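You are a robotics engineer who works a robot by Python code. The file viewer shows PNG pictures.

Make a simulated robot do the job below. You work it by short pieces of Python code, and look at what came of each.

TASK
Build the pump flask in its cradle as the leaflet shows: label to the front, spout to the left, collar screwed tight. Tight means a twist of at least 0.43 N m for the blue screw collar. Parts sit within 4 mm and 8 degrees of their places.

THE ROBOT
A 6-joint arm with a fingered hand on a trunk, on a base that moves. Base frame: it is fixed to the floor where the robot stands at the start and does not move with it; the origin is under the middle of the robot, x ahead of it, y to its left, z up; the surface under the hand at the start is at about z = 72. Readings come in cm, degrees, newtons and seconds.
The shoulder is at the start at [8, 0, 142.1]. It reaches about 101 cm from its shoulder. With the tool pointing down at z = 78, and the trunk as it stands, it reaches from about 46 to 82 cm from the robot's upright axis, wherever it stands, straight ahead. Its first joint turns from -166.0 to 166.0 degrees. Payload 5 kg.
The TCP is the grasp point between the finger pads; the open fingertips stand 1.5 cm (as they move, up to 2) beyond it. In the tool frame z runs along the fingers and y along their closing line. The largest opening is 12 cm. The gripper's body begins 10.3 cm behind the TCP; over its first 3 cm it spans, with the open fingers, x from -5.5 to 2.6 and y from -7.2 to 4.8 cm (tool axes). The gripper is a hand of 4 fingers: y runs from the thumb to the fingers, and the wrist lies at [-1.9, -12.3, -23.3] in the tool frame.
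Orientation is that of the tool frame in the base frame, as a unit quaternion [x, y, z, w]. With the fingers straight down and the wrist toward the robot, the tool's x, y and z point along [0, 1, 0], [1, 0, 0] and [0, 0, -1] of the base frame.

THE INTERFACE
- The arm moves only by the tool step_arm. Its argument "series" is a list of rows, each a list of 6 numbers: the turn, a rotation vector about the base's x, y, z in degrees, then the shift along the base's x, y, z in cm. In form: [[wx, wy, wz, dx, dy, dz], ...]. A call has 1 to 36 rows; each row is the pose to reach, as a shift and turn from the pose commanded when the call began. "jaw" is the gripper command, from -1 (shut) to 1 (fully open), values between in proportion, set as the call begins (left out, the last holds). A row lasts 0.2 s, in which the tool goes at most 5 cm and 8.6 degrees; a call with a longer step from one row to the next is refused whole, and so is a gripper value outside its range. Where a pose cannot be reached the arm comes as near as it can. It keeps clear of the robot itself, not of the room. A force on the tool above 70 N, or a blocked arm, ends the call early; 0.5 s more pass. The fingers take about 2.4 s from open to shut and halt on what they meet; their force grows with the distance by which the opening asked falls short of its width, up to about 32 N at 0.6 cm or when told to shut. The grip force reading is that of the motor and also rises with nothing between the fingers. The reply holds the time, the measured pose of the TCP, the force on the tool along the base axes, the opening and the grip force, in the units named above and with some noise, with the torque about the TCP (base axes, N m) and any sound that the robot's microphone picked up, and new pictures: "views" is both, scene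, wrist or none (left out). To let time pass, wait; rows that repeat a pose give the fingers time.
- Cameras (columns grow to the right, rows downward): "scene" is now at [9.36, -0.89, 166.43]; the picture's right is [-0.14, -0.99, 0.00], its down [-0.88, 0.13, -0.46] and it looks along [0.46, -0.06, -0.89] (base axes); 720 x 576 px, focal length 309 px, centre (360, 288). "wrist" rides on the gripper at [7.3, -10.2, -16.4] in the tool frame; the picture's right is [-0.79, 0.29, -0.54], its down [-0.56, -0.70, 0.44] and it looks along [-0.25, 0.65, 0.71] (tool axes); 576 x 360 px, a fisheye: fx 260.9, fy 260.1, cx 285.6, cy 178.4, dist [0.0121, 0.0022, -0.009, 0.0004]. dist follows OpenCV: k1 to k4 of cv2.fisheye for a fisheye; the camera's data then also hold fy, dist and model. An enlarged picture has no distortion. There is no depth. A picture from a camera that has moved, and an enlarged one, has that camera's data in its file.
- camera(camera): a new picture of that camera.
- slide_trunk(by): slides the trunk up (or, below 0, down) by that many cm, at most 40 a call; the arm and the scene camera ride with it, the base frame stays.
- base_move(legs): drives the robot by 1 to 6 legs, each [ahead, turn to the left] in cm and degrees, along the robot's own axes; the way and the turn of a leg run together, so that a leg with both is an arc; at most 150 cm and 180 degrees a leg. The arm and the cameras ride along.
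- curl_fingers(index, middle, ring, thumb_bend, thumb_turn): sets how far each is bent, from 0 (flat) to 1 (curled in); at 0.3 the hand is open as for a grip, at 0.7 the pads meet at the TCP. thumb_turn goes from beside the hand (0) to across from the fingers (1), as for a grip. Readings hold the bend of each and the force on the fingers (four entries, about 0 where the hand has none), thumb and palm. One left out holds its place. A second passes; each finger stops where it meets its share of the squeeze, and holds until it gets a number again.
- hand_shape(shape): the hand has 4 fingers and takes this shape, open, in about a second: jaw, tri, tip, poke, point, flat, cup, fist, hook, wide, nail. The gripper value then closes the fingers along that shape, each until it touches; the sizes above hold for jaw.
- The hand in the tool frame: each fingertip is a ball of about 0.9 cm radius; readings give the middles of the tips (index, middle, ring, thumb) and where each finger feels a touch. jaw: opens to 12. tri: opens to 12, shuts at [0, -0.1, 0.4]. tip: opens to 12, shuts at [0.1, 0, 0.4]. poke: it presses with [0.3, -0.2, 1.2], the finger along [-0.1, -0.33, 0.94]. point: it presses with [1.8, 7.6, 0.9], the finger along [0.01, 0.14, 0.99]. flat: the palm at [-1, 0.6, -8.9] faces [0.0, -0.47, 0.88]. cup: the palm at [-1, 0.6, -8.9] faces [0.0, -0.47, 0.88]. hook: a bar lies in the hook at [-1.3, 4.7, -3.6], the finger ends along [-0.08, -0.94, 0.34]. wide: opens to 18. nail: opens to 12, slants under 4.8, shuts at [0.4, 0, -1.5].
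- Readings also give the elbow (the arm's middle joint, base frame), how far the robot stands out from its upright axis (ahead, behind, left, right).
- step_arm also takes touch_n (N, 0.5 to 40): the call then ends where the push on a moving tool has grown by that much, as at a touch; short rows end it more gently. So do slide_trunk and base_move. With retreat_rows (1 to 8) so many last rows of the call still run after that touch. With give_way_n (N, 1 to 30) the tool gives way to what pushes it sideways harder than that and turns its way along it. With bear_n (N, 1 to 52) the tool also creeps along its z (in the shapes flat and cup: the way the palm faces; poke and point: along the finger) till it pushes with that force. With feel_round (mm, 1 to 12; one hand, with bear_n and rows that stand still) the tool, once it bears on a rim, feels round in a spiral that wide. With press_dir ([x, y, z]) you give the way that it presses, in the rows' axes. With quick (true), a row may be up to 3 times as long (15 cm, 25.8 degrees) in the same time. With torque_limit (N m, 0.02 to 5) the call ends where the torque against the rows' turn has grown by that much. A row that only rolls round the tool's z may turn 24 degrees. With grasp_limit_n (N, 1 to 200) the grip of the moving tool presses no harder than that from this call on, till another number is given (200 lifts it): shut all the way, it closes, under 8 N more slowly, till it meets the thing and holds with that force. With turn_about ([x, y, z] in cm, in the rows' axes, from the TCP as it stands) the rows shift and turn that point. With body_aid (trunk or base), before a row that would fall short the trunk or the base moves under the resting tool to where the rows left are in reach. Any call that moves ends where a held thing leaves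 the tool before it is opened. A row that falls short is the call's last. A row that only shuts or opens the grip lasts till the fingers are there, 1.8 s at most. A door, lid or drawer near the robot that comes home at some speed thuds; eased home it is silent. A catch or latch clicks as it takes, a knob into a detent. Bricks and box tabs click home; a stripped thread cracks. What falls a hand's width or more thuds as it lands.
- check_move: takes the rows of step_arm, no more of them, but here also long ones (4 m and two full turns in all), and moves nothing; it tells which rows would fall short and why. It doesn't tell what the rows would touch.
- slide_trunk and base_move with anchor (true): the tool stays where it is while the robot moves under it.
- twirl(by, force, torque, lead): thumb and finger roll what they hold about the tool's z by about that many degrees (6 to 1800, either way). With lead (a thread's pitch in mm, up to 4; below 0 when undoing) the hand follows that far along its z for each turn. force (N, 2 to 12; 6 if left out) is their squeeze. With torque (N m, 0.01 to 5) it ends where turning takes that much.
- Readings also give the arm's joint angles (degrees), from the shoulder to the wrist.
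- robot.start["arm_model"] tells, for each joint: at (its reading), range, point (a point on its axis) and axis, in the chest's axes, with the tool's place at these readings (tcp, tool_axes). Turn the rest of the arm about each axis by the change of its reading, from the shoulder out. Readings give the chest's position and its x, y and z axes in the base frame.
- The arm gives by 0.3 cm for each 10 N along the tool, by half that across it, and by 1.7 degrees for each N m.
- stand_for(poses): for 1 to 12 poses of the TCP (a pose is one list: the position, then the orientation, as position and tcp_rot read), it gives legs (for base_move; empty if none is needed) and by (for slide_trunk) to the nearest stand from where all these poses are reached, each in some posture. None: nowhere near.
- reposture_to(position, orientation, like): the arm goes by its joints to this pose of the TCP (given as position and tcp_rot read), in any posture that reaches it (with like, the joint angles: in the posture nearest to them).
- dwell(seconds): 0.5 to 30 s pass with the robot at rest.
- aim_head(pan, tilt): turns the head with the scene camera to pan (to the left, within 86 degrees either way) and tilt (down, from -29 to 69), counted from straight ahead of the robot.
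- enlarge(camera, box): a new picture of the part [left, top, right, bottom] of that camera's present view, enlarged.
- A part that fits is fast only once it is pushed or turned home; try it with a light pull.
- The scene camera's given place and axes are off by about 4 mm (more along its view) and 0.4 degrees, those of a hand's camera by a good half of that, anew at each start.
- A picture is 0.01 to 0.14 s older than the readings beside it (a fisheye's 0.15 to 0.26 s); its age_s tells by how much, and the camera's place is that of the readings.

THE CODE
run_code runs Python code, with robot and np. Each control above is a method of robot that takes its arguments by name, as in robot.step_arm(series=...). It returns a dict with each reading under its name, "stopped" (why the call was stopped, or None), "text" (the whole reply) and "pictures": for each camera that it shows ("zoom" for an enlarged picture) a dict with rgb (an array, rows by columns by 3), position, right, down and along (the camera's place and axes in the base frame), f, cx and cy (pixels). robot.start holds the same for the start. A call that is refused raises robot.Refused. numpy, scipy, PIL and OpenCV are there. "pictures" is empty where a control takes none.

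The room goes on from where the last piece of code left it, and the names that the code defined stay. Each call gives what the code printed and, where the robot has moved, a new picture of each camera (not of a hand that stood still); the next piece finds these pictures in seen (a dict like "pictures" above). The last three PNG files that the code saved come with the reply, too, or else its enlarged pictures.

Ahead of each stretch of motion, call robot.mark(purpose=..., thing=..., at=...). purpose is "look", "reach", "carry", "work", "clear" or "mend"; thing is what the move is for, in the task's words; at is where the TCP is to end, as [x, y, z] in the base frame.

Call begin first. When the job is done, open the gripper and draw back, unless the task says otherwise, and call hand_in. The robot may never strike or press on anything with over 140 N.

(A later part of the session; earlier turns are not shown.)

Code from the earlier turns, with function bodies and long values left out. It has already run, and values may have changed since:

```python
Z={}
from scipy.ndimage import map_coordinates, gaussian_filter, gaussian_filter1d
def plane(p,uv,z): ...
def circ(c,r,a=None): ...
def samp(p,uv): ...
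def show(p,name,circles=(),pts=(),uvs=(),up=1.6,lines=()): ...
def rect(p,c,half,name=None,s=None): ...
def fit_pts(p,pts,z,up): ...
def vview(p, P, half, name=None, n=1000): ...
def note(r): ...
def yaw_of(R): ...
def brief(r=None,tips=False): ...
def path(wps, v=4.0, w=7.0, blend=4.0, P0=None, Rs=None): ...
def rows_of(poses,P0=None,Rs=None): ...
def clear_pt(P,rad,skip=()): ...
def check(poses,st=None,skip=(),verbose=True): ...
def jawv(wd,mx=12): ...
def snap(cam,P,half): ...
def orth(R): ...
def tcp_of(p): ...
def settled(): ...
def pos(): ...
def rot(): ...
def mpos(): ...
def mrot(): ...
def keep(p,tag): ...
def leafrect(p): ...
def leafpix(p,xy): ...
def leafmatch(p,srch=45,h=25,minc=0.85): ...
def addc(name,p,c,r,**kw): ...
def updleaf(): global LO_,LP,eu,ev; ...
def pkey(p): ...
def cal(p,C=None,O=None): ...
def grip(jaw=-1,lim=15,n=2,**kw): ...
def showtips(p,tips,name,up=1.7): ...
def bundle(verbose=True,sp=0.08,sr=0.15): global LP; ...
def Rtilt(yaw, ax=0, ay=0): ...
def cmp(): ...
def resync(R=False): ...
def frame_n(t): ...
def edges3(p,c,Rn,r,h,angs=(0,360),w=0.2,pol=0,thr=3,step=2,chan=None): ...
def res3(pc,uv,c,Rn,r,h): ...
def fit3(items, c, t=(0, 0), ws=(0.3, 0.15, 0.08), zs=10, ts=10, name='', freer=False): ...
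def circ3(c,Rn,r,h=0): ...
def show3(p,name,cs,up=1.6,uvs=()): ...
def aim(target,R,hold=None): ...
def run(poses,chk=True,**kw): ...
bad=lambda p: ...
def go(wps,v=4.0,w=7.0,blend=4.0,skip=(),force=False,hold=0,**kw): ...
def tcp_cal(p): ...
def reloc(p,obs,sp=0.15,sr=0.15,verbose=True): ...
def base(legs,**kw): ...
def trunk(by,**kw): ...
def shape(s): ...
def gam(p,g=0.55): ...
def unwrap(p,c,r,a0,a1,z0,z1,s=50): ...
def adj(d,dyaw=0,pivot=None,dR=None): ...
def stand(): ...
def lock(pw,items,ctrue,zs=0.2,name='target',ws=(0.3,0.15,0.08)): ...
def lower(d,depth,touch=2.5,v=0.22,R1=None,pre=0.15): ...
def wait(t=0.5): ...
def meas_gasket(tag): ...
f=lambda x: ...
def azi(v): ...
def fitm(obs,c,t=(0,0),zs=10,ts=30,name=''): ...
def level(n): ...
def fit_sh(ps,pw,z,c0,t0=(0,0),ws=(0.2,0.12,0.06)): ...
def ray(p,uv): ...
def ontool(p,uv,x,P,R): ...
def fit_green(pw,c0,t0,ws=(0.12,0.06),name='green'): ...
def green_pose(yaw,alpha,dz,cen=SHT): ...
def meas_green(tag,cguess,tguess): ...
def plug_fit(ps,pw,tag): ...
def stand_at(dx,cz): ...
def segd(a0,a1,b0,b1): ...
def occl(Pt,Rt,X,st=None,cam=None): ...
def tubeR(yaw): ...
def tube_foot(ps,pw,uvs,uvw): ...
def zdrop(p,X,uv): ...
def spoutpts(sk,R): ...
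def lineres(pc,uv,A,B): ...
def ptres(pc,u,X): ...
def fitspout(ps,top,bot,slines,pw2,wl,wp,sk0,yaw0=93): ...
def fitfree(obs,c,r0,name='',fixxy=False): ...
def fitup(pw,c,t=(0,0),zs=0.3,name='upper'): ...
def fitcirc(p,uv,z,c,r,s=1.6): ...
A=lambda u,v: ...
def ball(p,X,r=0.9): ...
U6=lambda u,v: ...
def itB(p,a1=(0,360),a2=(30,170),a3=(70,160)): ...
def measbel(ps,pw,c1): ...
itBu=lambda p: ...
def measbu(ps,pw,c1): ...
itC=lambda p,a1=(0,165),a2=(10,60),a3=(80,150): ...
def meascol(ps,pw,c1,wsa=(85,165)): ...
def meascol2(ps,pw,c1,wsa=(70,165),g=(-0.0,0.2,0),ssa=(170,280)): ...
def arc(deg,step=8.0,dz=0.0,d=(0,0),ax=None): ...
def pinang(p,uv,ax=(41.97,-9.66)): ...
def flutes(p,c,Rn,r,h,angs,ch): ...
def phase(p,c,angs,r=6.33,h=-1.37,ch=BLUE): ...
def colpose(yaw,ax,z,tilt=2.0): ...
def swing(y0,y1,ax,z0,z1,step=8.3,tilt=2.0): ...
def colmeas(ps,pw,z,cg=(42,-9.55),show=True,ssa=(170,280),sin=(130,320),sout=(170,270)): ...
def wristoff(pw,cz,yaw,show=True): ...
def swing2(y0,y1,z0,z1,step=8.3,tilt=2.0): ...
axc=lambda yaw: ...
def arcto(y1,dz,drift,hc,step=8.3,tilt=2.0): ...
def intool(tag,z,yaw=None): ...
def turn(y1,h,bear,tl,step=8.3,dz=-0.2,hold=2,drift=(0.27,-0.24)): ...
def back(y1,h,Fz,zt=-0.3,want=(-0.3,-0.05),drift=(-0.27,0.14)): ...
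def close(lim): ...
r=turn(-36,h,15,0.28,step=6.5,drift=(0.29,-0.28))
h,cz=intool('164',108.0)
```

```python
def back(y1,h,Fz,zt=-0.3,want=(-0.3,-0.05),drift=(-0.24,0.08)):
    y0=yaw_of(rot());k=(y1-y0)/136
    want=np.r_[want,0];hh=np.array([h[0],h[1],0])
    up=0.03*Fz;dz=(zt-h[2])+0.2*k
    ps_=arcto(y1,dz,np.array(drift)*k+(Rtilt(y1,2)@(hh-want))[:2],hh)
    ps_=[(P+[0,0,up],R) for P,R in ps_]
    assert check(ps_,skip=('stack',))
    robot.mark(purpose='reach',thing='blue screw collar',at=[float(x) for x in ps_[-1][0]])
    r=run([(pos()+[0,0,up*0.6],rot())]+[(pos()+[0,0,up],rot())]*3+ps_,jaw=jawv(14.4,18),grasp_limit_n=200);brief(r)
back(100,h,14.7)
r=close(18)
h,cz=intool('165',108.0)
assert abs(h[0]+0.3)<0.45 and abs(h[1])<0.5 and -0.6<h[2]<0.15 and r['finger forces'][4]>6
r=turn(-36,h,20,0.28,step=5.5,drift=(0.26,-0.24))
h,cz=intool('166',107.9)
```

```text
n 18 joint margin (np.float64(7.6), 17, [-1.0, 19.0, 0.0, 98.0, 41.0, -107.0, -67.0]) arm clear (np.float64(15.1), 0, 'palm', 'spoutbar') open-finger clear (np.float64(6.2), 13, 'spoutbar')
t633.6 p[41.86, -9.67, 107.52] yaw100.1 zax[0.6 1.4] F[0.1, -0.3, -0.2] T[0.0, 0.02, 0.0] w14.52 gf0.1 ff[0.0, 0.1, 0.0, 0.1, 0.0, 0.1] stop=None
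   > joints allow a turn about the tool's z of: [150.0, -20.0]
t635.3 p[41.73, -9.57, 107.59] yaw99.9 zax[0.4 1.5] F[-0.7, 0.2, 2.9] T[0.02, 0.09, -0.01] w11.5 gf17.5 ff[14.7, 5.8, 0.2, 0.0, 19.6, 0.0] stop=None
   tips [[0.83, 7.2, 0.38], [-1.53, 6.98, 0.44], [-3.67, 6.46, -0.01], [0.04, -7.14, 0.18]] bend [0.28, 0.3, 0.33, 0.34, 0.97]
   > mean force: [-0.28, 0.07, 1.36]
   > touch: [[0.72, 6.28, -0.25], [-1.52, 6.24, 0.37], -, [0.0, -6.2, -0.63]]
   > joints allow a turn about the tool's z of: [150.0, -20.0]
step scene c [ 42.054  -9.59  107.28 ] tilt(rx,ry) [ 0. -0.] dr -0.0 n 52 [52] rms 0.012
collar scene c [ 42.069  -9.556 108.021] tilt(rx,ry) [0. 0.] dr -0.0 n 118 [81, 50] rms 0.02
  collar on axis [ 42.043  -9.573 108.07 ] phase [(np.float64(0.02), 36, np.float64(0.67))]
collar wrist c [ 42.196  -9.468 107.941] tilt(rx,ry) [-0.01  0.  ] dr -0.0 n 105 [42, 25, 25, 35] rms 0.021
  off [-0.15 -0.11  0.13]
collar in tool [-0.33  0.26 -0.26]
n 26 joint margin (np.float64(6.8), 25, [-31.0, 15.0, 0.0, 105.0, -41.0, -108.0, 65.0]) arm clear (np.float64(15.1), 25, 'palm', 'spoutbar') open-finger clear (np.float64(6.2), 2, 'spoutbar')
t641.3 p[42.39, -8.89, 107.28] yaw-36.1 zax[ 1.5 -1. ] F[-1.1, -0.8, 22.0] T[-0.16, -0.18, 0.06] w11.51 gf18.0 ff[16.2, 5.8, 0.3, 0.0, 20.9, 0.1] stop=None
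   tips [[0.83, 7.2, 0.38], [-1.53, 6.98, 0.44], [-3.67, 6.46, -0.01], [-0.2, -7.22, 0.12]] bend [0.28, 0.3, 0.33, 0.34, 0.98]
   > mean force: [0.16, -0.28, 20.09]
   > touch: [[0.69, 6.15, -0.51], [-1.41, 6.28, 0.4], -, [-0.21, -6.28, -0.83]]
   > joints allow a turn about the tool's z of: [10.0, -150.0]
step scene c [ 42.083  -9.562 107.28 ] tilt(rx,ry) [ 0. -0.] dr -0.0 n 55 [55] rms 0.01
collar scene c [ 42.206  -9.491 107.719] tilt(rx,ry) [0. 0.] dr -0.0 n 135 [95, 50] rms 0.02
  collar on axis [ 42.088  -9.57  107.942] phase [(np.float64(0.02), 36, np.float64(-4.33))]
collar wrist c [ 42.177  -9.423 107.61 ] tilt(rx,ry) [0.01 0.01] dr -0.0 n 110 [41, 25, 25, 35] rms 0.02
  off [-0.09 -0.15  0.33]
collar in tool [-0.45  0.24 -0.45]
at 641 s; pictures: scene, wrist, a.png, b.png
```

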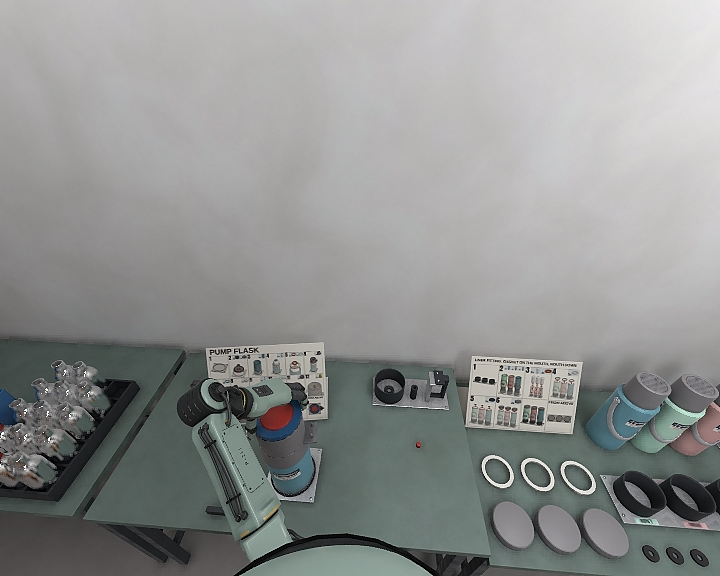

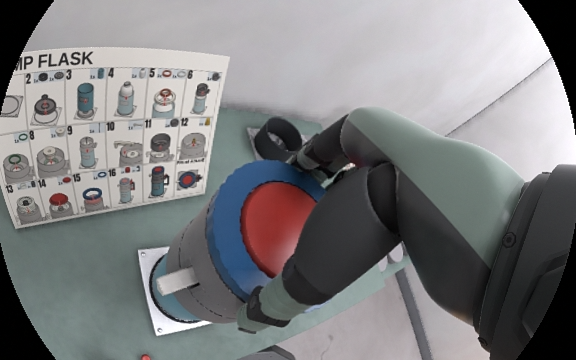

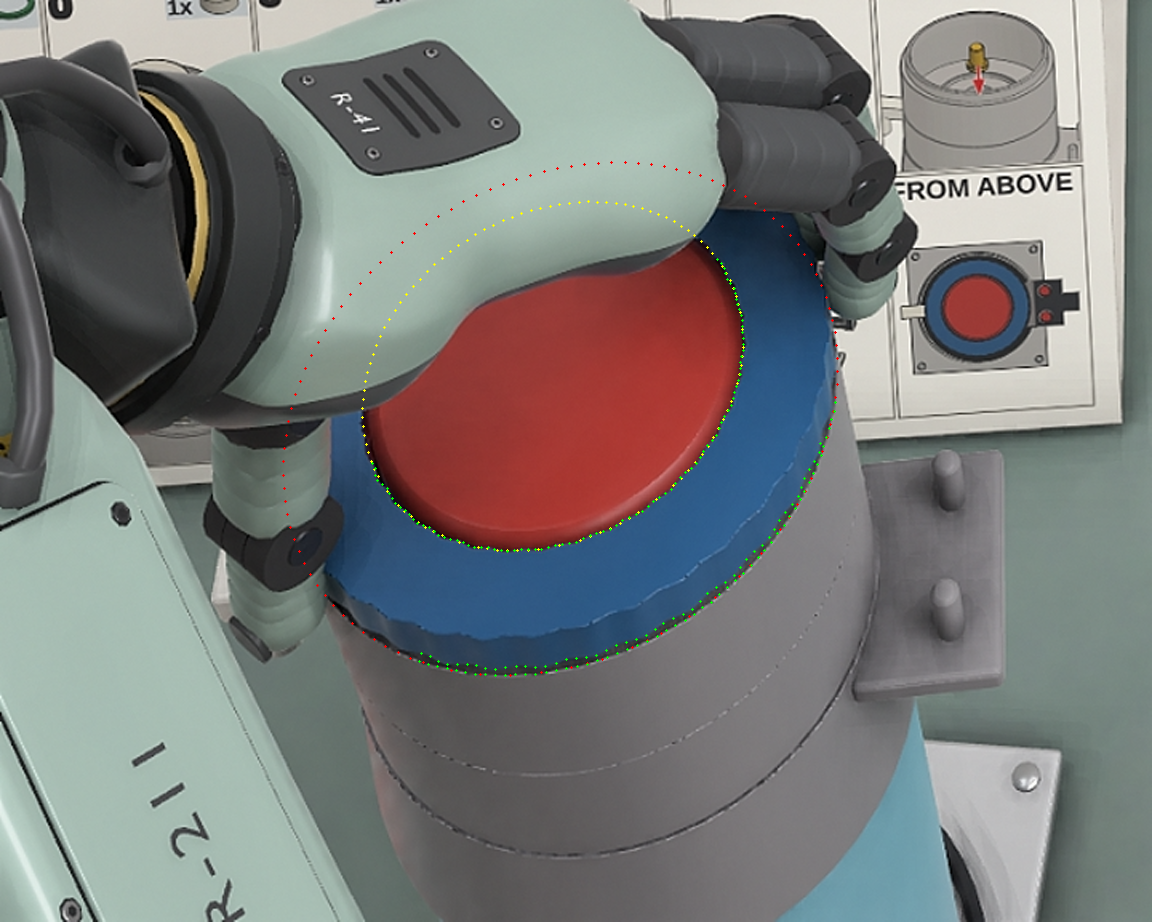

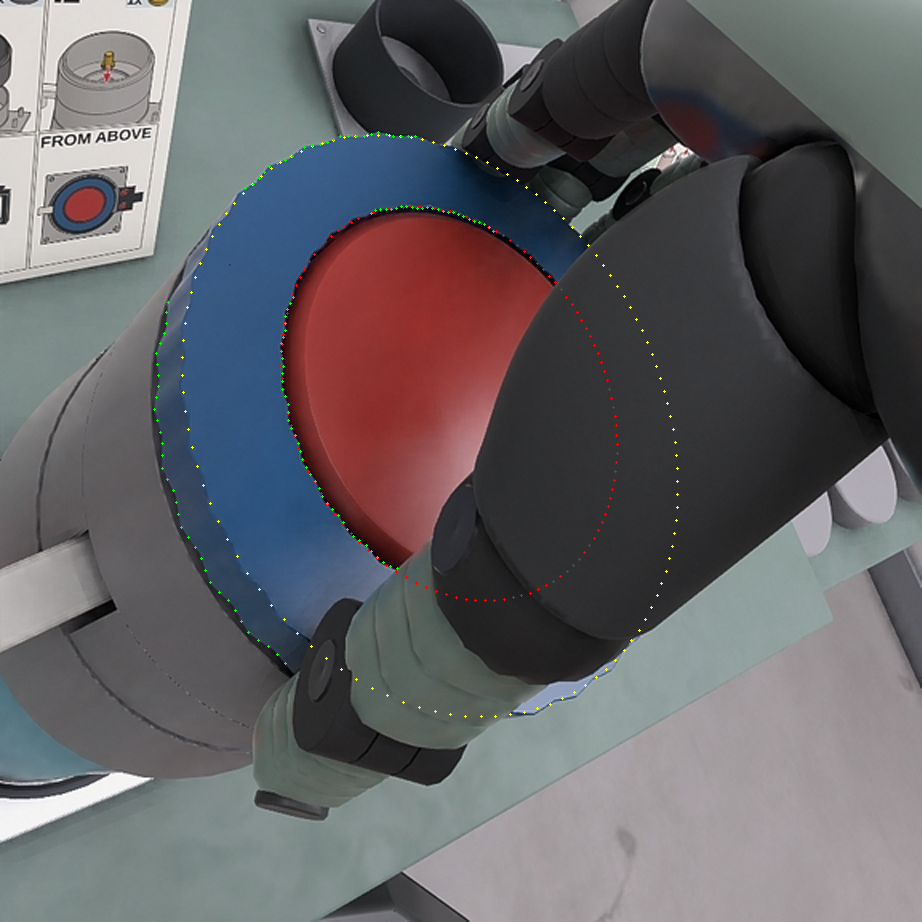

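```python
back(100,h,20.1,zt=-0.25,want=(-0.3,0.05))
r=close(18)
h,cz=intool('167',107.9)
assert abs(h[0]+0.3)<0.45 and abs(h[1])<0.5 and -0.6<h[2]<0.15 and r['finger forces'][4]>6
r=turn(-36,h,22,0.25,step=4.3,drift=(0.26,-0.24))
if not r['stopped']: h,cz=intool('168',107.8)
else:
    r=wait(0.6)
    ps=snap('scene',[42,-10,104],11);pw=snap('wrist',[42,-11,104],11);keep(ps,'s168');keep(pw,'w168')
    show3(ps,'a.png',[circ([42.05,-9.57,106.45],6.41)]);show3(pw,'b.png',[circ([42.05,-9.57,106.45],6.41)])
```

```text
n 18 joint margin (np.float64(7.8), 17, [-1.0, 19.0, 0.0, 98.0, 41.0, -107.0, -67.0]) arm clear (np.float64(14.8), 0, 'palm', 'spoutbar') open-finger clear (np.float64(6.1), 13, 'spoutbar')
t646.0 p[41.71, -9.66, 107.25] yaw100.1 zax[0.7 1.4] F[-0.2, 0.5, 0.7] T[0.01, -0.04, 0.02] w14.41 gf0.1 ff[0.0, 0.1, 0.1, 0.0, 0.0, 0.0] stop=None
   > joints allow a turn about the tool's z of: [150.0, -20.0]
t647.8 p[41.79, -9.45, 107.4] yaw99.8 zax[0.7 1.7] F[-0.7, 2.0, 3.6] T[0.08, 0.05, -0.02] w12.34 gf17.7 ff[14.1, 5.0, 1.4, 0.1, 18.7, 0.0] stop=None
   tips [[0.73, 7.1, 0.26], [-1.42, 6.89, 0.41], [-3.57, 6.35, 0.06], [0.04, -7.24, 0.06]] bend [0.29, 0.3, 0.34, 0.37, 0.97]
   > mean force: [-0.51, 1.09, 2.04]
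   > touch: [[0.82, 6.23, -0.4], [-1.21, 6.21, 0.44], [-3.23, 5.74, -0.01], [0.08, -6.39, -0.59]]
   > joints allow a turn about the tool's z of: [150.0, -20.0]
step scene c [ 42.049  -9.658 107.28 ] tilt(rx,ry) [ 0. -0.] dr -0.0 n 53 [53] rms 0.011
collar scene c [ 42.095  -9.614 107.874] tilt(rx,ry) [-0. -0.] dr -0.0 n 120 [81, 50] rms 0.021
  collar on axis [ 42.043  -9.649 107.972] phase [(np.float64(0.02), 36, np.float64(-4.36))]
collar wrist c [ 42.21   -9.548 107.764] tilt(rx,ry) [-0.01  0.  ] dr -0.0 n 113 [43, 25, 25, 35] rms 0.019
  off [-0.17 -0.1   0.21]
collar in tool [-0.37  0.22 -0.39]
n 33 joint margin (np.float64(7.0), 32, [-31.0, 15.0, 0.0, 105.0, -41.0, -108.0, 65.0]) arm clear (np.float64(15.0), 32, 'palm', 'spoutbar') open-finger clear (np.float64(6.2), 6, 'spoutbar')
t655.0 p[42.36, -9.07, 107.24] yaw-36.0 zax[ 1.2 -0.8] F[-2.2, -0.2, 22.1] T[0.12, 0.08, 0.06] w11.42 gf18.1 ff[19.1, 5.9, 2.5, 0.1, 29.6, 0.1] stop=None
   tips [[0.86, 7.33, 0.21], [-1.39, 7.1, 0.41], [-3.57, 6.44, -0.06], [0.0, -6.97, 0.19]] bend [0.27, 0.29, 0.34, 0.36, 0.97]
   > mean force: [-2.05, 0.2, 21.51]
   > touch: [[0.87, 6.45, -0.4], [-1.15, 6.39, 0.38], [-3.26, 5.81, -0.06], [0.16, -6.22, -0.71]]
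   > joints allow a turn about the tool's z of: [10.0, -150.0]
step scene c [ 42.136  -9.577 107.28 ] tilt(rx,ry) [ 0. -0.] dr -0.0 n 55 [55] rms 0.01
collar scene c [ 42.22   -9.522 107.697] tilt(rx,ry) [0. 0.] dr -0.0 n 132 [95, 50] rms 0.02
  collar on axis [ 42.137  -9.578 107.854] phase [(np.float64(0.02), 36, np.float64(0.17))]
collar wrist c [ 42.234  -9.509 107.578] tilt(rx,ry) [0.01 0.01] dr -0.0 n 110 [42, 25, 25, 35] rms 0.02
  off [-0.1  -0.07  0.28]
collar in tool [-0.37  0.34 -0.38]
at 655 s; pictures: scene, wrist, a.png, b.png
```

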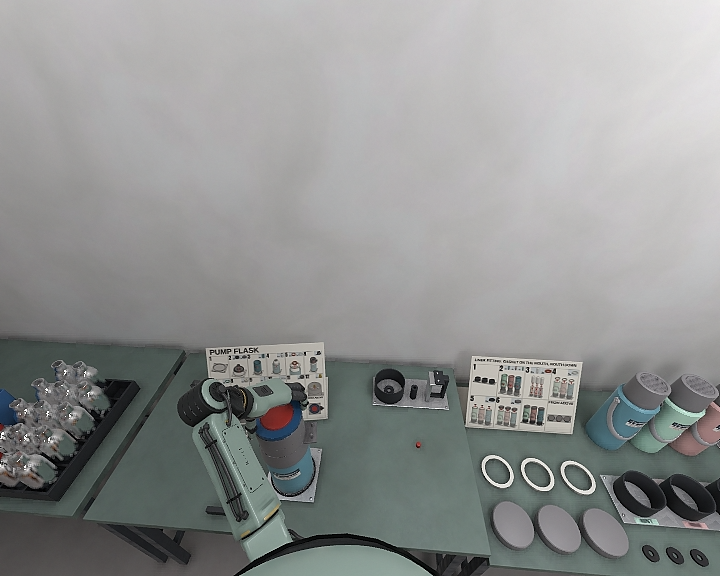

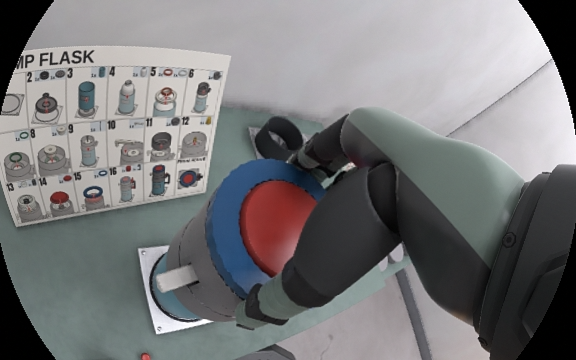

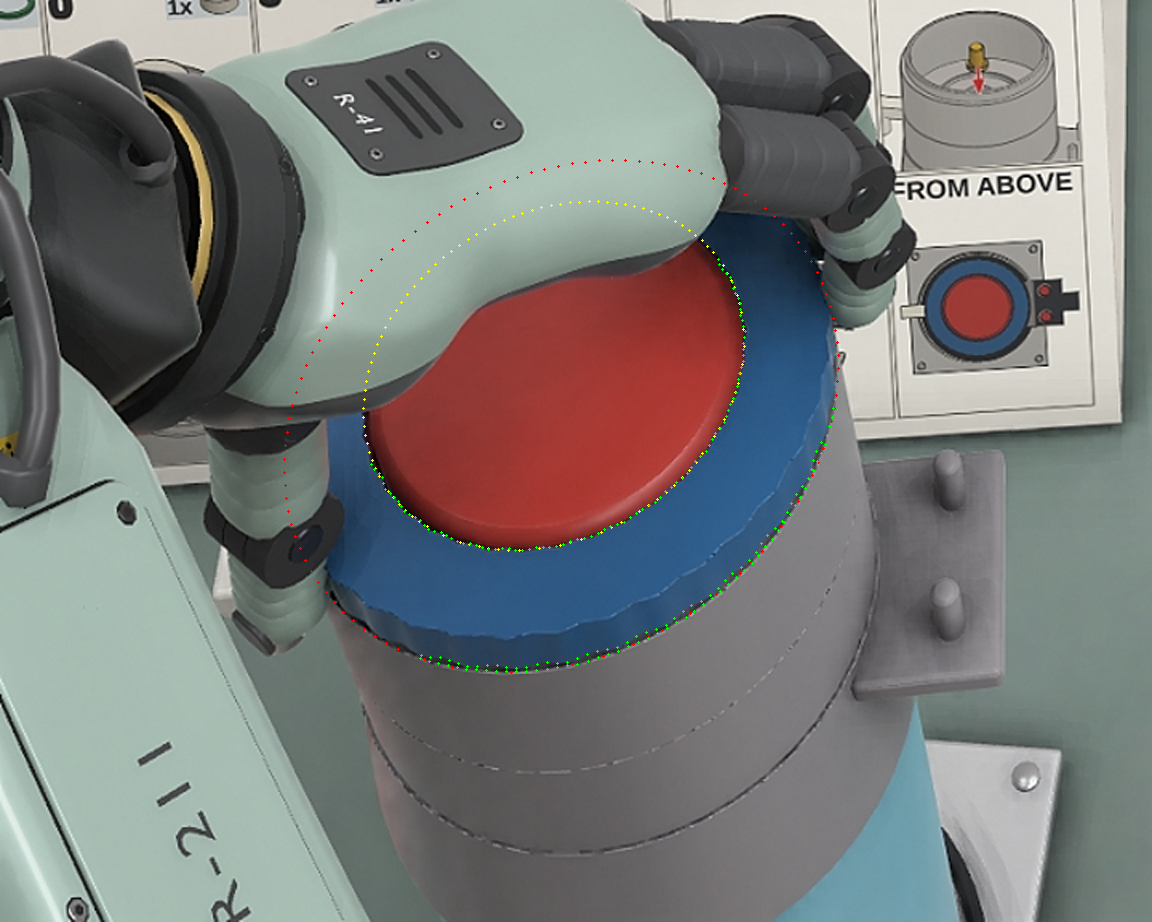

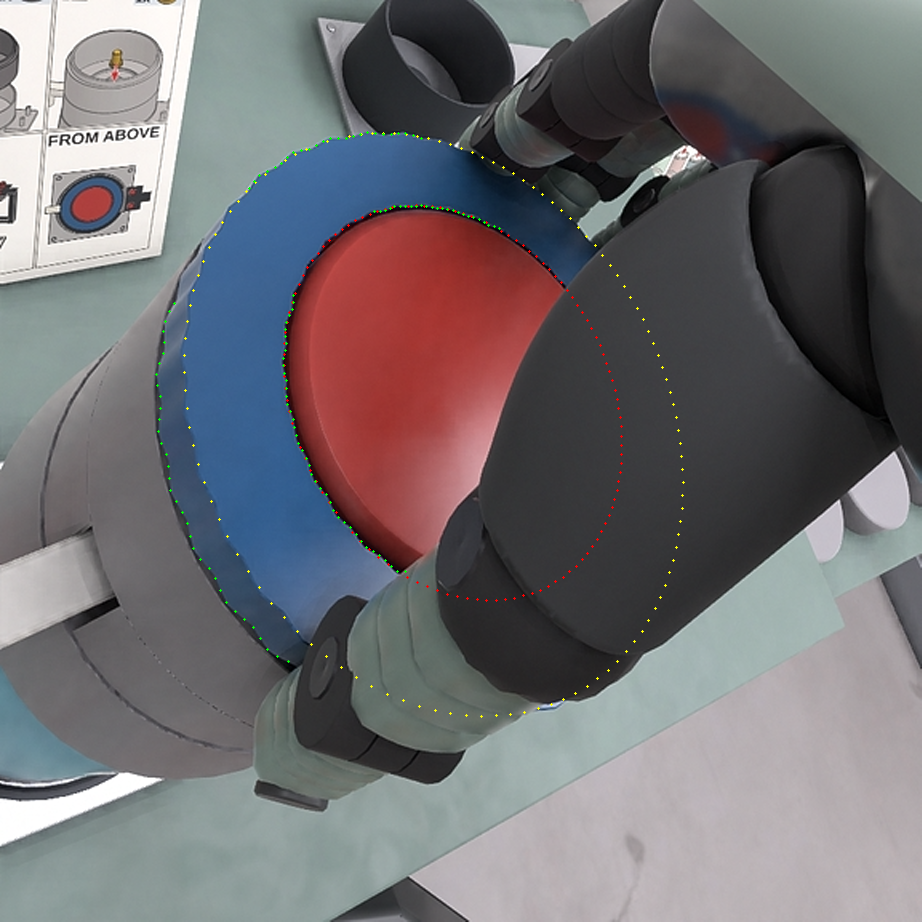

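```python
back(100,h,21.5,zt=-0.25,want=(-0.3,0.05))
r=close(18)
h,cz=intool('169',107.8)
assert abs(h[0]+0.3)<0.45 and abs(h[1])<0.5 and -0.6<h[2]<0.15 and r['finger forces'][4]>6
r=turn(-36,h,22,0.25,step=4.3,drift=(0.24,-0.24))
if not r['stopped']: h,cz=intool('170',107.7)
else:
    r=wait(0.6)
    ps=snap('scene',[42,-10,104],11);pw=snap('wrist',[42,-11,104],11);keep(ps,'s170');keep(pw,'w170')
    show3(ps,'a.png',[circ([42.05,-9.57,106.45],6.41)]);show3(pw,'b.png',[circ([42.05,-9.57,106.45],6.41)])
```

```text
n 18 joint margin (np.float64(7.6), 17, [-1.0, 19.0, 0.0, 98.0, 41.0, -107.0, -67.0]) arm clear (np.float64(14.9), 0, 'palm', 'spoutbar') open-finger clear (np.float64(6.2), 15, 'spoutbar')
t659.8 p[41.91, -9.76, 107.08] yaw99.9 zax[0.4 1.5] F[0.6, -0.1, -0.2] T[-0.01, 0.04, 0.01] w14.44 gf0.0 ff[0.0, 0.0, 0.0, 0.0, 0.0, 0.0] stop=None
   > joints allow a turn about the tool's z of: [150.0, -20.0]
t661.6 p[41.88, -9.56, 107.34] yaw99.9 zax[0.3 1.5] F[-0.4, 1.4, 3.7] T[-0.09, -0.05, 0.06] w11.47 gf18.3 ff[12.7, 6.5, 2.1, 0.0, 21.2, 0.0] stop=None
   tips [[0.78, 7.18, 0.23], [-1.51, 6.98, 0.37], [-3.59, 6.39, 0.06], [0.03, -7.13, 0.15]] bend [0.29, 0.3, 0.34, 0.35, 0.97]
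   > mean force: [-0.41, 1.32, 1.74]
   > touch: [[0.76, 6.3, -0.39], [-1.38, 6.33, 0.36], [-3.27, 5.76, -0.03], [0.11, -6.17, -0.69]]
   > joints allow a turn about the tool's z of: [150.0, -20.0]
step scene c [ 42.111  -9.648 107.28 ] tilt(rx,ry) [ 0. -0.] dr -0.0 n 53 [53] rms 0.011
collar scene c [ 42.095  -9.64  107.911] tilt(rx,ry) [0. 0.] dr -0.0 n 120 [82, 50] rms 0.02
  collar on axis [ 42.102  -9.635 107.898] phase [(np.float64(0.021), 36, np.float64(0.15))]
collar wrist c [ 42.385  -9.488 107.843] tilt(rx,ry) [-0.01  0.  ] dr -0.0 n 110 [43, 25, 25, 35] rms 0.02
  off [-0.28 -0.15  0.06]
collar in tool [-0.32  0.3  -0.37]
n 33 joint margin (np.float64(6.9), 32, [-31.0, 15.0, 0.0, 105.0, -41.0, -108.0, 65.0]) arm clear (np.float64(15.0), 32, 'palm', 'spoutbar') open-finger clear (np.float64(6.2), 5, 'spoutbar')
t669.0 p[42.45, -9.06, 107.01] yaw-35.8 zax[ 1.3 -1.1] F[-1.7, 0.8, 23.5] T[-0.18, -0.07, 0.09] w11.5 gf18.3 ff[16.4, 6.4, 2.8, 0.1, 26.2, 0.0] stop=None
   tips [[0.78, 7.18, 0.23], [-1.4, 7.01, 0.44], [-3.61, 6.41, -0.01], [-0.08, -7.12, 0.07]] bend [0.28, 0.3, 0.34, 0.35, 0.97]
   > mean force: [-0.87, 0.05, 21.66]
   > touch: [[0.84, 6.31, -0.59], [-1.37, 6.3, 0.39], [-3.27, 5.64, -0.02], [0.0, -6.29, -1.06]]
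   > joints allow a turn about the tool's z of: [10.0, -160.0]
step scene c [ 42.162  -9.602 107.28 ] tilt(rx,ry) [ 0. -0.] dr -0.0 n 55 [55] rms 0.013
collar scene c [ 42.285  -9.53  107.534] tilt(rx,ry) [0. 0.] dr -0.0 n 133 [95, 50] rms 0.02
  collar on axis [ 42.167  -9.609 107.757] phase [(np.float64(0.02), 36, np.float64(-4.94))]
collar wrist c [ 42.261  -9.549 107.547] tilt(rx,ry) [-0.  0.] dr -0.0 n 103 [42, 17, 25, 35] rms 0.02
  off [-0.09 -0.06  0.21]
collar in tool [-0.34  0.28 -0.63]
at 669 s; pictures: scene, wrist, a.png, b.png
```

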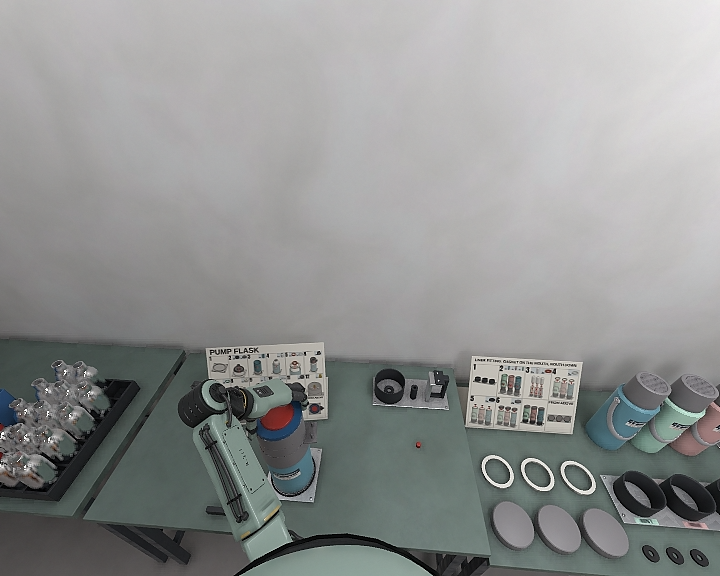

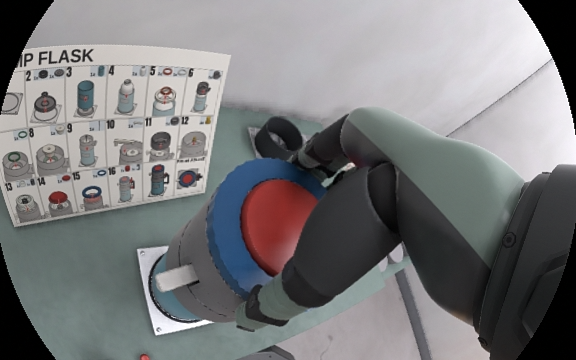

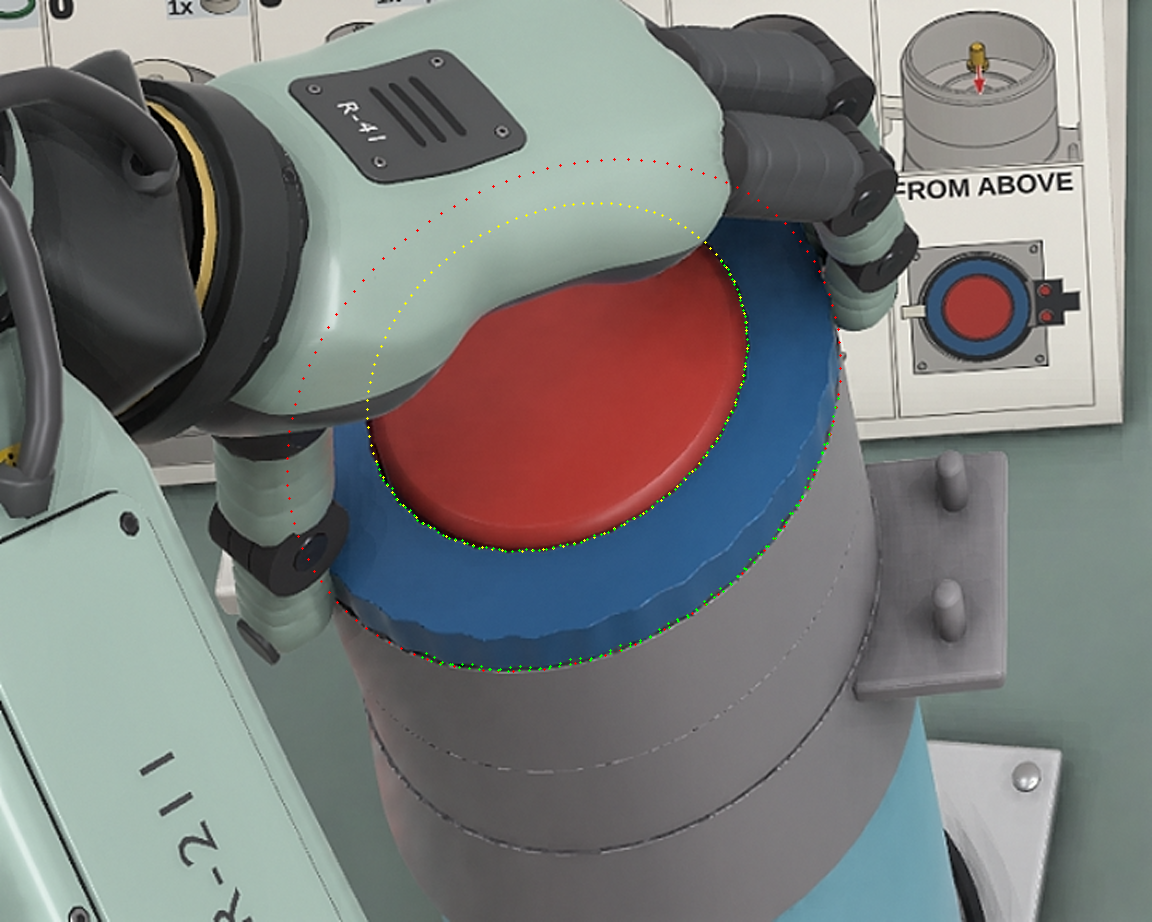

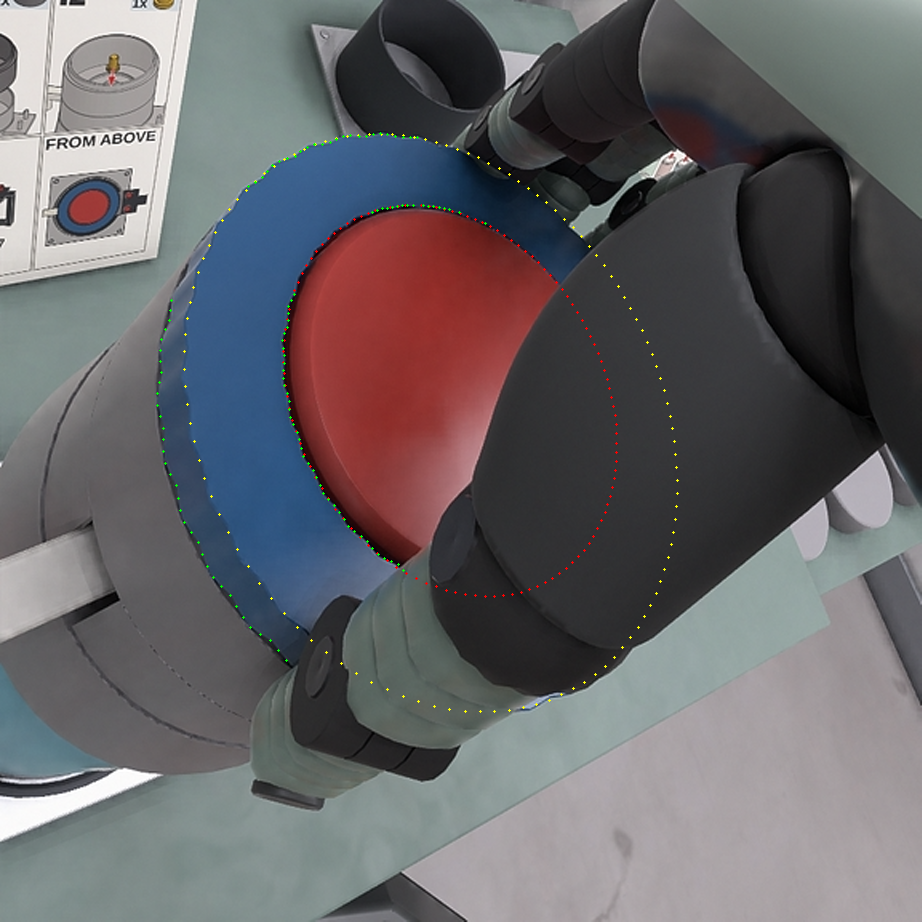

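```python
back(100,h,21.7,zt=-0.15,want=(-0.3,0.1))
r=close(18)
h,cz=intool('171',107.7)
assert abs(h[0]+0.3)<0.45 and abs(h[1])<0.55 and -0.6<h[2]<0.2 and r['finger forces'][4]>6
r=turn(-36,h,22,0.25,step=4.3,drift=(0.22,-0.24))
if not r['stopped']: h,cz=intool('172',107.6)
else:
    r=wait(0.6)
    ps=snap('scene',[42,-10,104],11);pw=snap('wrist',[42,-11,104],11);keep(ps,'s172');keep(pw,'w172')
    show3(ps,'a.png',[circ([42.05,-9.57,106.45],6.41)]);show3(pw,'b.png',[circ([42.05,-9.57,106.45],6.41)])
```

```text
n 18 joint margin (np.float64(7.6), 17, [-1.0, 19.0, 0.0, 98.0, 41.0, -107.0, -67.0]) arm clear (np.float64(14.7), 0, 'palm', 'spoutbar') open-finger clear (np.float64(6.2), 14, 'spoutbar')
t673.8 p[41.95, -9.52, 107.2] yaw100.1 zax[0.4 1.4] F[-1.1, 0.2, 0.4] T[0.03, -0.02, 0.0] w14.56 gf0.0 ff[0.0, 0.1, 0.1, 0.0, 0.1, 0.1] stop=None
   > joints allow a turn about the tool's z of: [150.0, -20.0]
t675.5 p[41.86, -9.56, 107.27] yaw99.8 zax[0.3 1.4] F[0.1, -0.7, 4.0] T[0.02, 0.06, -0.04] w12.28 gf17.9 ff[12.8, 5.4, 0.1, 0.1, 18.2, 0.0] stop=None
   tips [[0.77, 7.18, 0.32], [-1.54, 7.0, 0.38], [-3.64, 6.55, -0.01], [-0.03, -7.06, 0.18]] bend [0.29, 0.3, 0.33, 0.34, 0.97]
   > mean force: [0.05, 0.03, 1.15]
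   > touch: [[0.81, 6.37, -0.39], [-1.31, 6.42, 0.4], -, [0.13, -6.22, -0.66]]
   > joints allow a turn about the tool's z of: [150.0, -20.0]
step scene c [ 42.097  -9.616 107.28 ] tilt(rx,ry) [ 0. -0.] dr -0.0 n 53 [53] rms 0.013
collar scene c [ 42.096  -9.606 107.806] tilt(rx,ry) [-0. -0.] dr -0.0 n 120 [82, 50] rms 0.022
  collar on axis [ 42.093  -9.609 107.812] phase [(np.float64(0.02), 36, np.float64(-4.93))]
collar wrist c [ 42.317  -9.446 107.698] tilt(rx,ry) [-0.01  0.  ] dr -0.0 n 117 [42, 25, 25, 36] rms 0.021
  off [-0.22 -0.16  0.11]
collar in tool [-0.25  0.27 -0.36]
n 33 joint margin (np.float64(6.8), 32, [-31.0, 15.0, 0.0, 105.0, -41.0, -108.0, 65.0]) arm clear (np.float64(15.1), 32, 'palm', 'spoutbar') open-finger clear (np.float64(6.3), 6, 'spoutbar')
t680.4 p[41.96, -9.11, 106.69] yaw14.8 zax[2.  0.5] F[-2.2, -1.3, 5.1] T[0.0, 0.07, 0.07] w11.57 gf18.5 ff[12.6, 5.2, 0.1, 0.1, 20.6, 0.0] stop=stopped in row 22: the torque grew by the amount asked; the commanded pose is now the measured one
   tips [[0.85, 7.21, 0.16], [-1.54, 7.0, 0.38], [-3.64, 6.55, -0.01], [-0.24, -7.03, 0.1]] bend [0.29, 0.3, 0.33, 0.34, 0.98]
   > touch: [[0.84, 6.38, -0.63], [-1.35, 6.33, 0.33], -, [-0.15, -6.24, -1.21]]
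   > joints allow a turn about the tool's z of: [70.0, -110.0]
   > stopped in row 22: the torque grew by the amount asked; the commanded pose is now the measured one
t681.0 p[41.96, -9.09, 106.72] yaw14.5 zax[2.1 0.4] F[-1.8, -2.5, 6.4] T[0.04, 0.01, -0.07] w11.59 gf17.7 ff[12.9, 5.0, 0.1, 0.0, 20.3, 0.1] stop=None
   > mean force: [-2.81, -1.83, 5.57]
   > touch: [[0.99, 6.48, -0.7], [-1.19, 6.37, 0.47], -, [-0.06, -6.18, -1.26]]
at 681 s; pictures: scene, wrist, a.png, b.png
```

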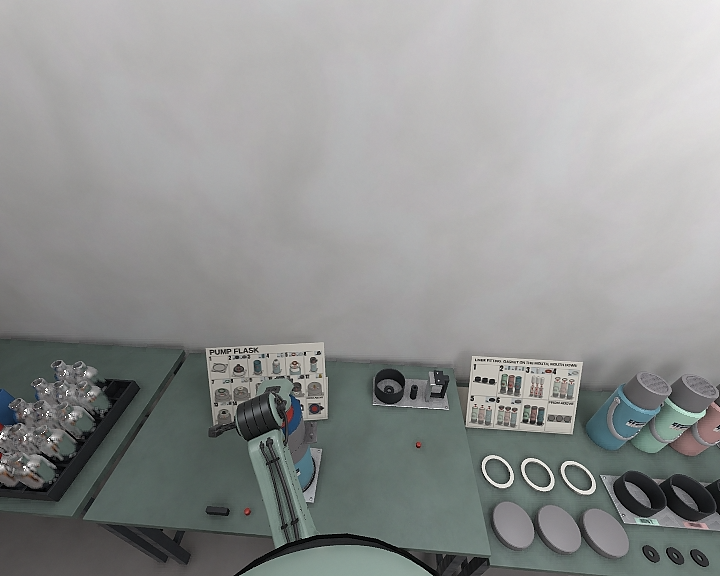

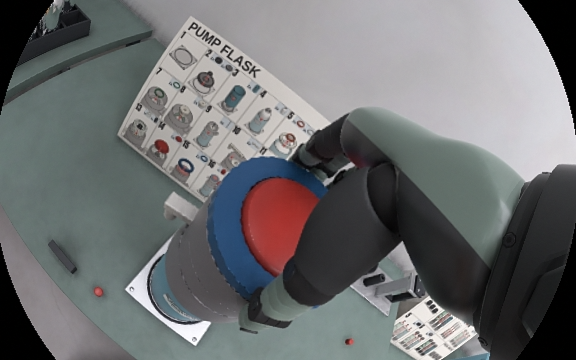

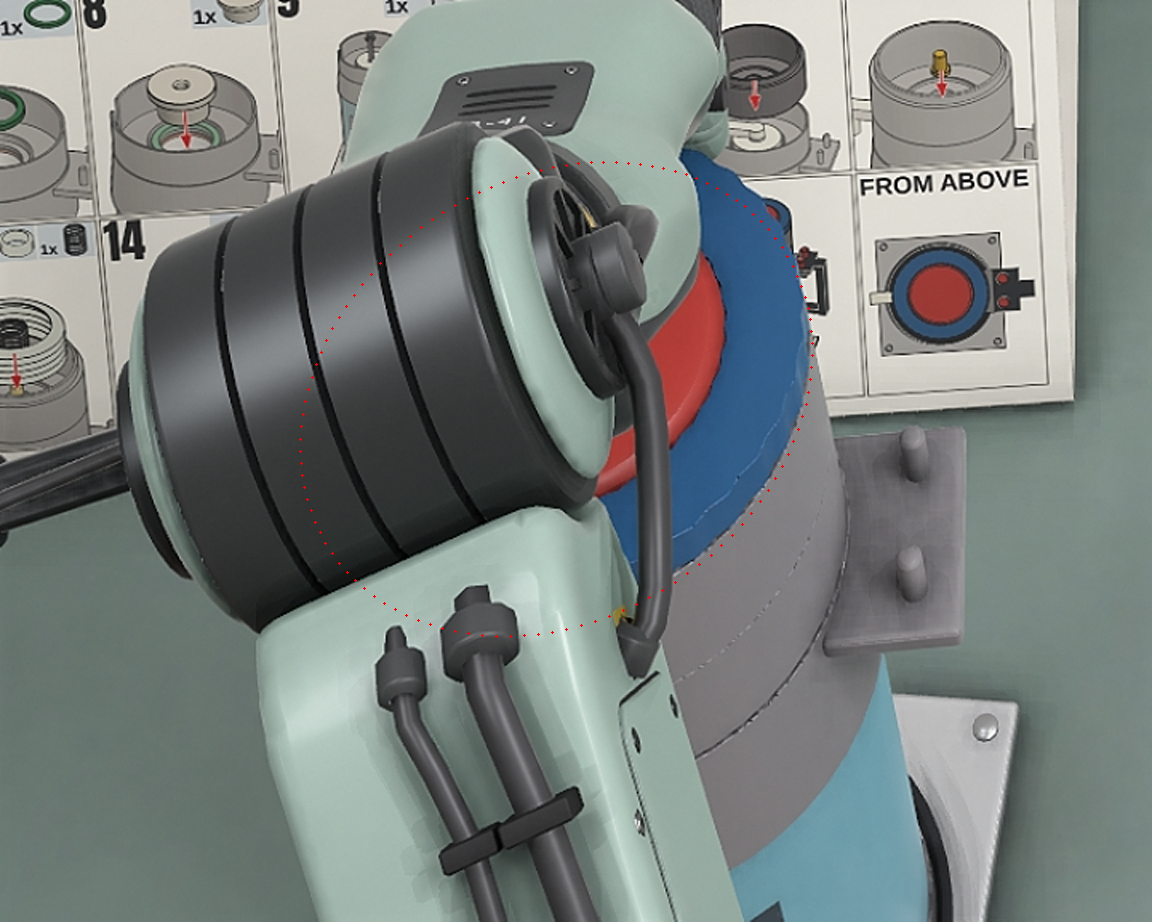

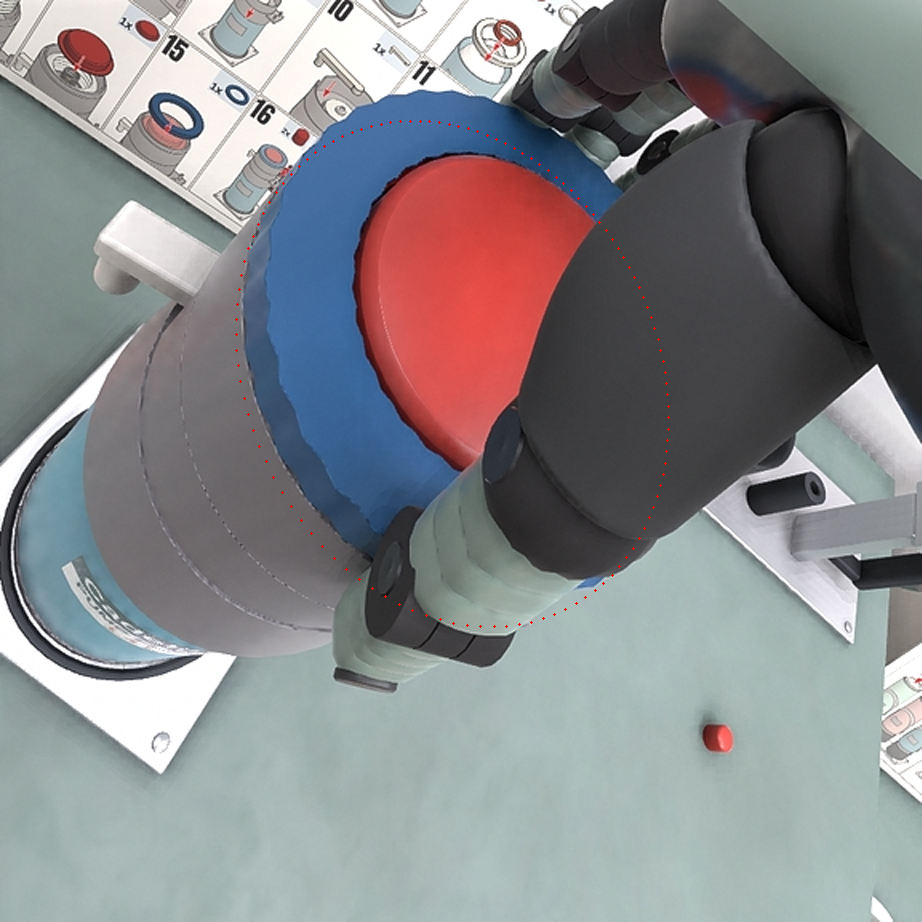

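```python
def pinfit(p,guess):
    # pins from the scene zoom: match a template cut from s152
    out=[]
    for g,t in zip(guess,[(1021,561),(993,706)]):
        out.append(g)
    return out
pinang(Z['s170'],[(950,461),(948,590)])
pinang(Z['s172'],[(913,437),(909,556)])
P,R=settled();cw=wristoff(Z['w172'],np.array([42.2,-9.5,107.55]),yaw_of(R));h=R.T@(cw-P);print('in tool',h.round(2))
# bracket's outer edge as a finer gauge of the flask's turn
def edgeang(p,a,b,z=97.4,w=7,name=None):
    a=np.array(a,float)/1.6;b=np.array(b,float)/1.6;d=b-a;n=np.array([d[1],-d[0]])/np.linalg.norm(d);pts=[]
    for t in np.linspace(0,1,25):
        uv=a+d*t+n*np.linspace(-w,w,57)[:,None]/1.6;I=samp(p,uv)
        g=np.abs(np.gradient(gaussian_filter1d(I[:,0]-I[:,1],2)));pts.append(uv[np.argmax(g)])
    X=np.array([plane(cal(p),u,z) for u in pts]).reshape(-1,3)
    k=np.polyfit(X[:,0],X[:,1],1);res=X[:,1]-np.polyval(k,X[:,0]);ok=np.abs(res)<2*res.std();k=np.polyfit(X[ok,0],X[ok,1],1)
    ang=np.degrees(np.arctan(k[0]));print(name or '','edge angle',round(ang,2),'rms',res[ok].std().round(3));return ang
edgeang(Z['s152'],(1089,580),(1050,800),name='s152')
edgeang(Z['s170'],(1007,465),(1005,675),name='s170')
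edgeang(Z['s172'],(966,440),(962,632),name='s172')
```

```text
pins [[ 45.1  -17.95  99.15]
 [ 41.84 -18.76  99.15]] line 14.0 azi -80.2 r 8.82
pins [[ 45.08 -17.87  99.15]
 [ 41.82 -18.62  99.15]] line 13.0 azi -80.2 r 8.71
collar wrist c [ 42.451  -9.389 107.692] tilt(rx,ry) [-0.01  0.  ] dr 0.0 n 102 [43, 20, 25, 36] rms 0.02
  off [-0.25 -0.11 -0.14]
in tool [-0.28  0.34 -0.8 ]
s152 edge angle 3.95 rms 0.007
s170 edge angle 13.53 rms 0.007
s172 edge angle 13.13 rms 0.01
at 681 s; pictures: b.png
```

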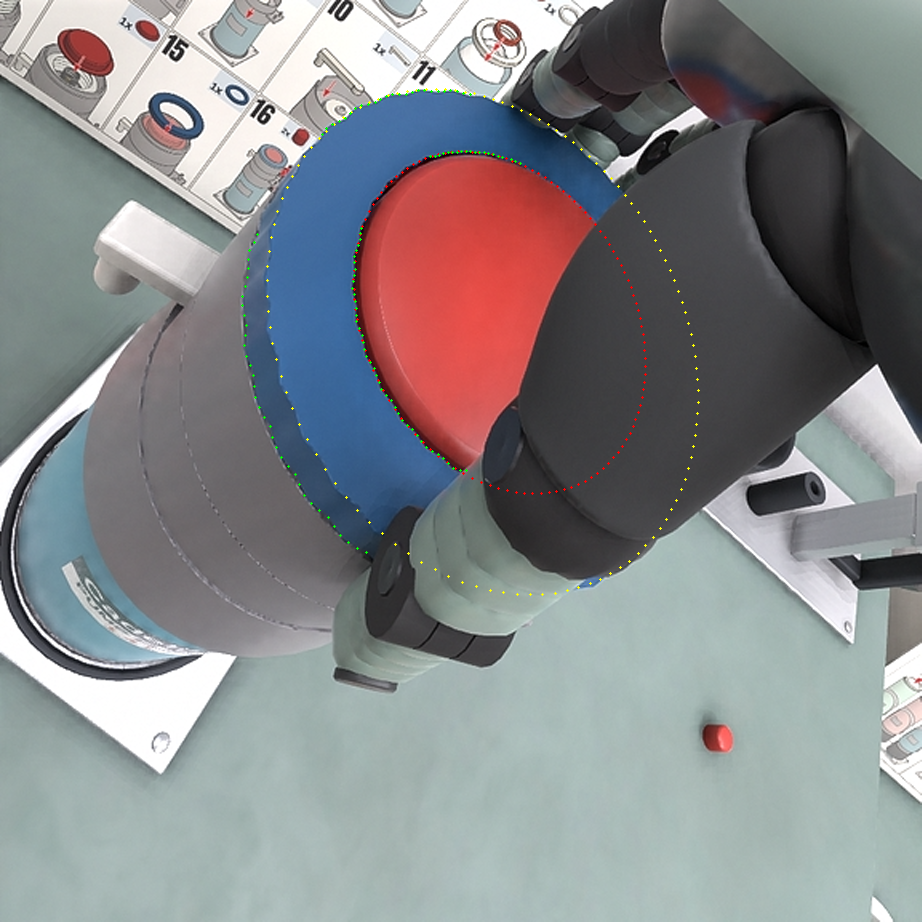

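```python
P0,R0=pos(),rot();P1=P0+[0.03,-0.03,1.0]
robot.mark(purpose='reach',thing='blue screw collar',at=[float(x) for x in P1])
r=run([(P0+[0,0,0.12],R0),(P0+[0,0,0.17],R0),(P0+[0,0,0.3],R0),(P0+[0.02,-0.02,0.7],R0),(P1,R0)],chk=False,jaw=jawv(13.6,18),grasp_limit_n=200);brief(r,True)
r=close(14)
P,R=settled();pw=snap('wrist',[42,-9.6,107],9);keep(pw,'w173')
cw=wristoff(pw,np.array([42.3,-9.45,107.65]),yaw_of(R));h=R.T@(cw-P);print('in tool',h.round(2))
ps=snap('scene',[42,-10,104],11);keep(ps,'s173');show3(ps,'a.png',[circ([42.05,-9.57,106.45],6.41)])
```

```text
t682.5 p[42.24, -9.2, 107.47] yaw14.5 zax[2.  0.3] F[-0.1, -0.1, -0.9] T[-0.01, -0.05, 0.02] w13.5 gf0.0 ff[0.0, 0.0, 0.0, 0.0, 0.0, 0.0] stop=None
   tips [[0.77, 7.71, -0.09], [-1.38, 7.86, 0.07], [-3.62, 7.76, -0.41], [-0.03, -7.83, -0.23]] bend [0.27, 0.26, 0.26, 0.09, 0.98]
   > joints allow a turn about the tool's z of: [60.0, -100.0]
t684.0 p[42.14, -9.1, 107.51] yaw14.8 zax[1.7 0.3] F[-2.4, -0.6, 3.4] T[0.0, 0.24, 0.05] w12.23 gf13.8 ff[7.7, 4.2, 0.0, 0.0, 15.1, 0.1] stop=None
   tips [[0.85, 6.98, 0.33], [-1.51, 7.01, 0.41], [-3.58, 6.54, 0.04], [0.01, -7.21, 0.29]] bend [0.3, 0.3, 0.33, 0.33, 0.97]
   > mean force: [-0.76, -0.45, 1.88]
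   > touch: [[0.82, 6.27, 0.09], [-1.26, 6.24, 0.37], -, [0.01, -6.34, -0.32]]
   > joints allow a turn about the tool's z of: [60.0, -100.0]
collar wrist c [ 42.348  -9.534 107.449] tilt(rx,ry) [-0.    0.01] dr -0.0 n 108 [42, 21, 25, 35] rms 0.021
  off [-0.05  0.08  0.2 ]
in tool [-0.27  0.2   0.05]
at 684 s; pictures: scene, wrist, b.png, a.png
```

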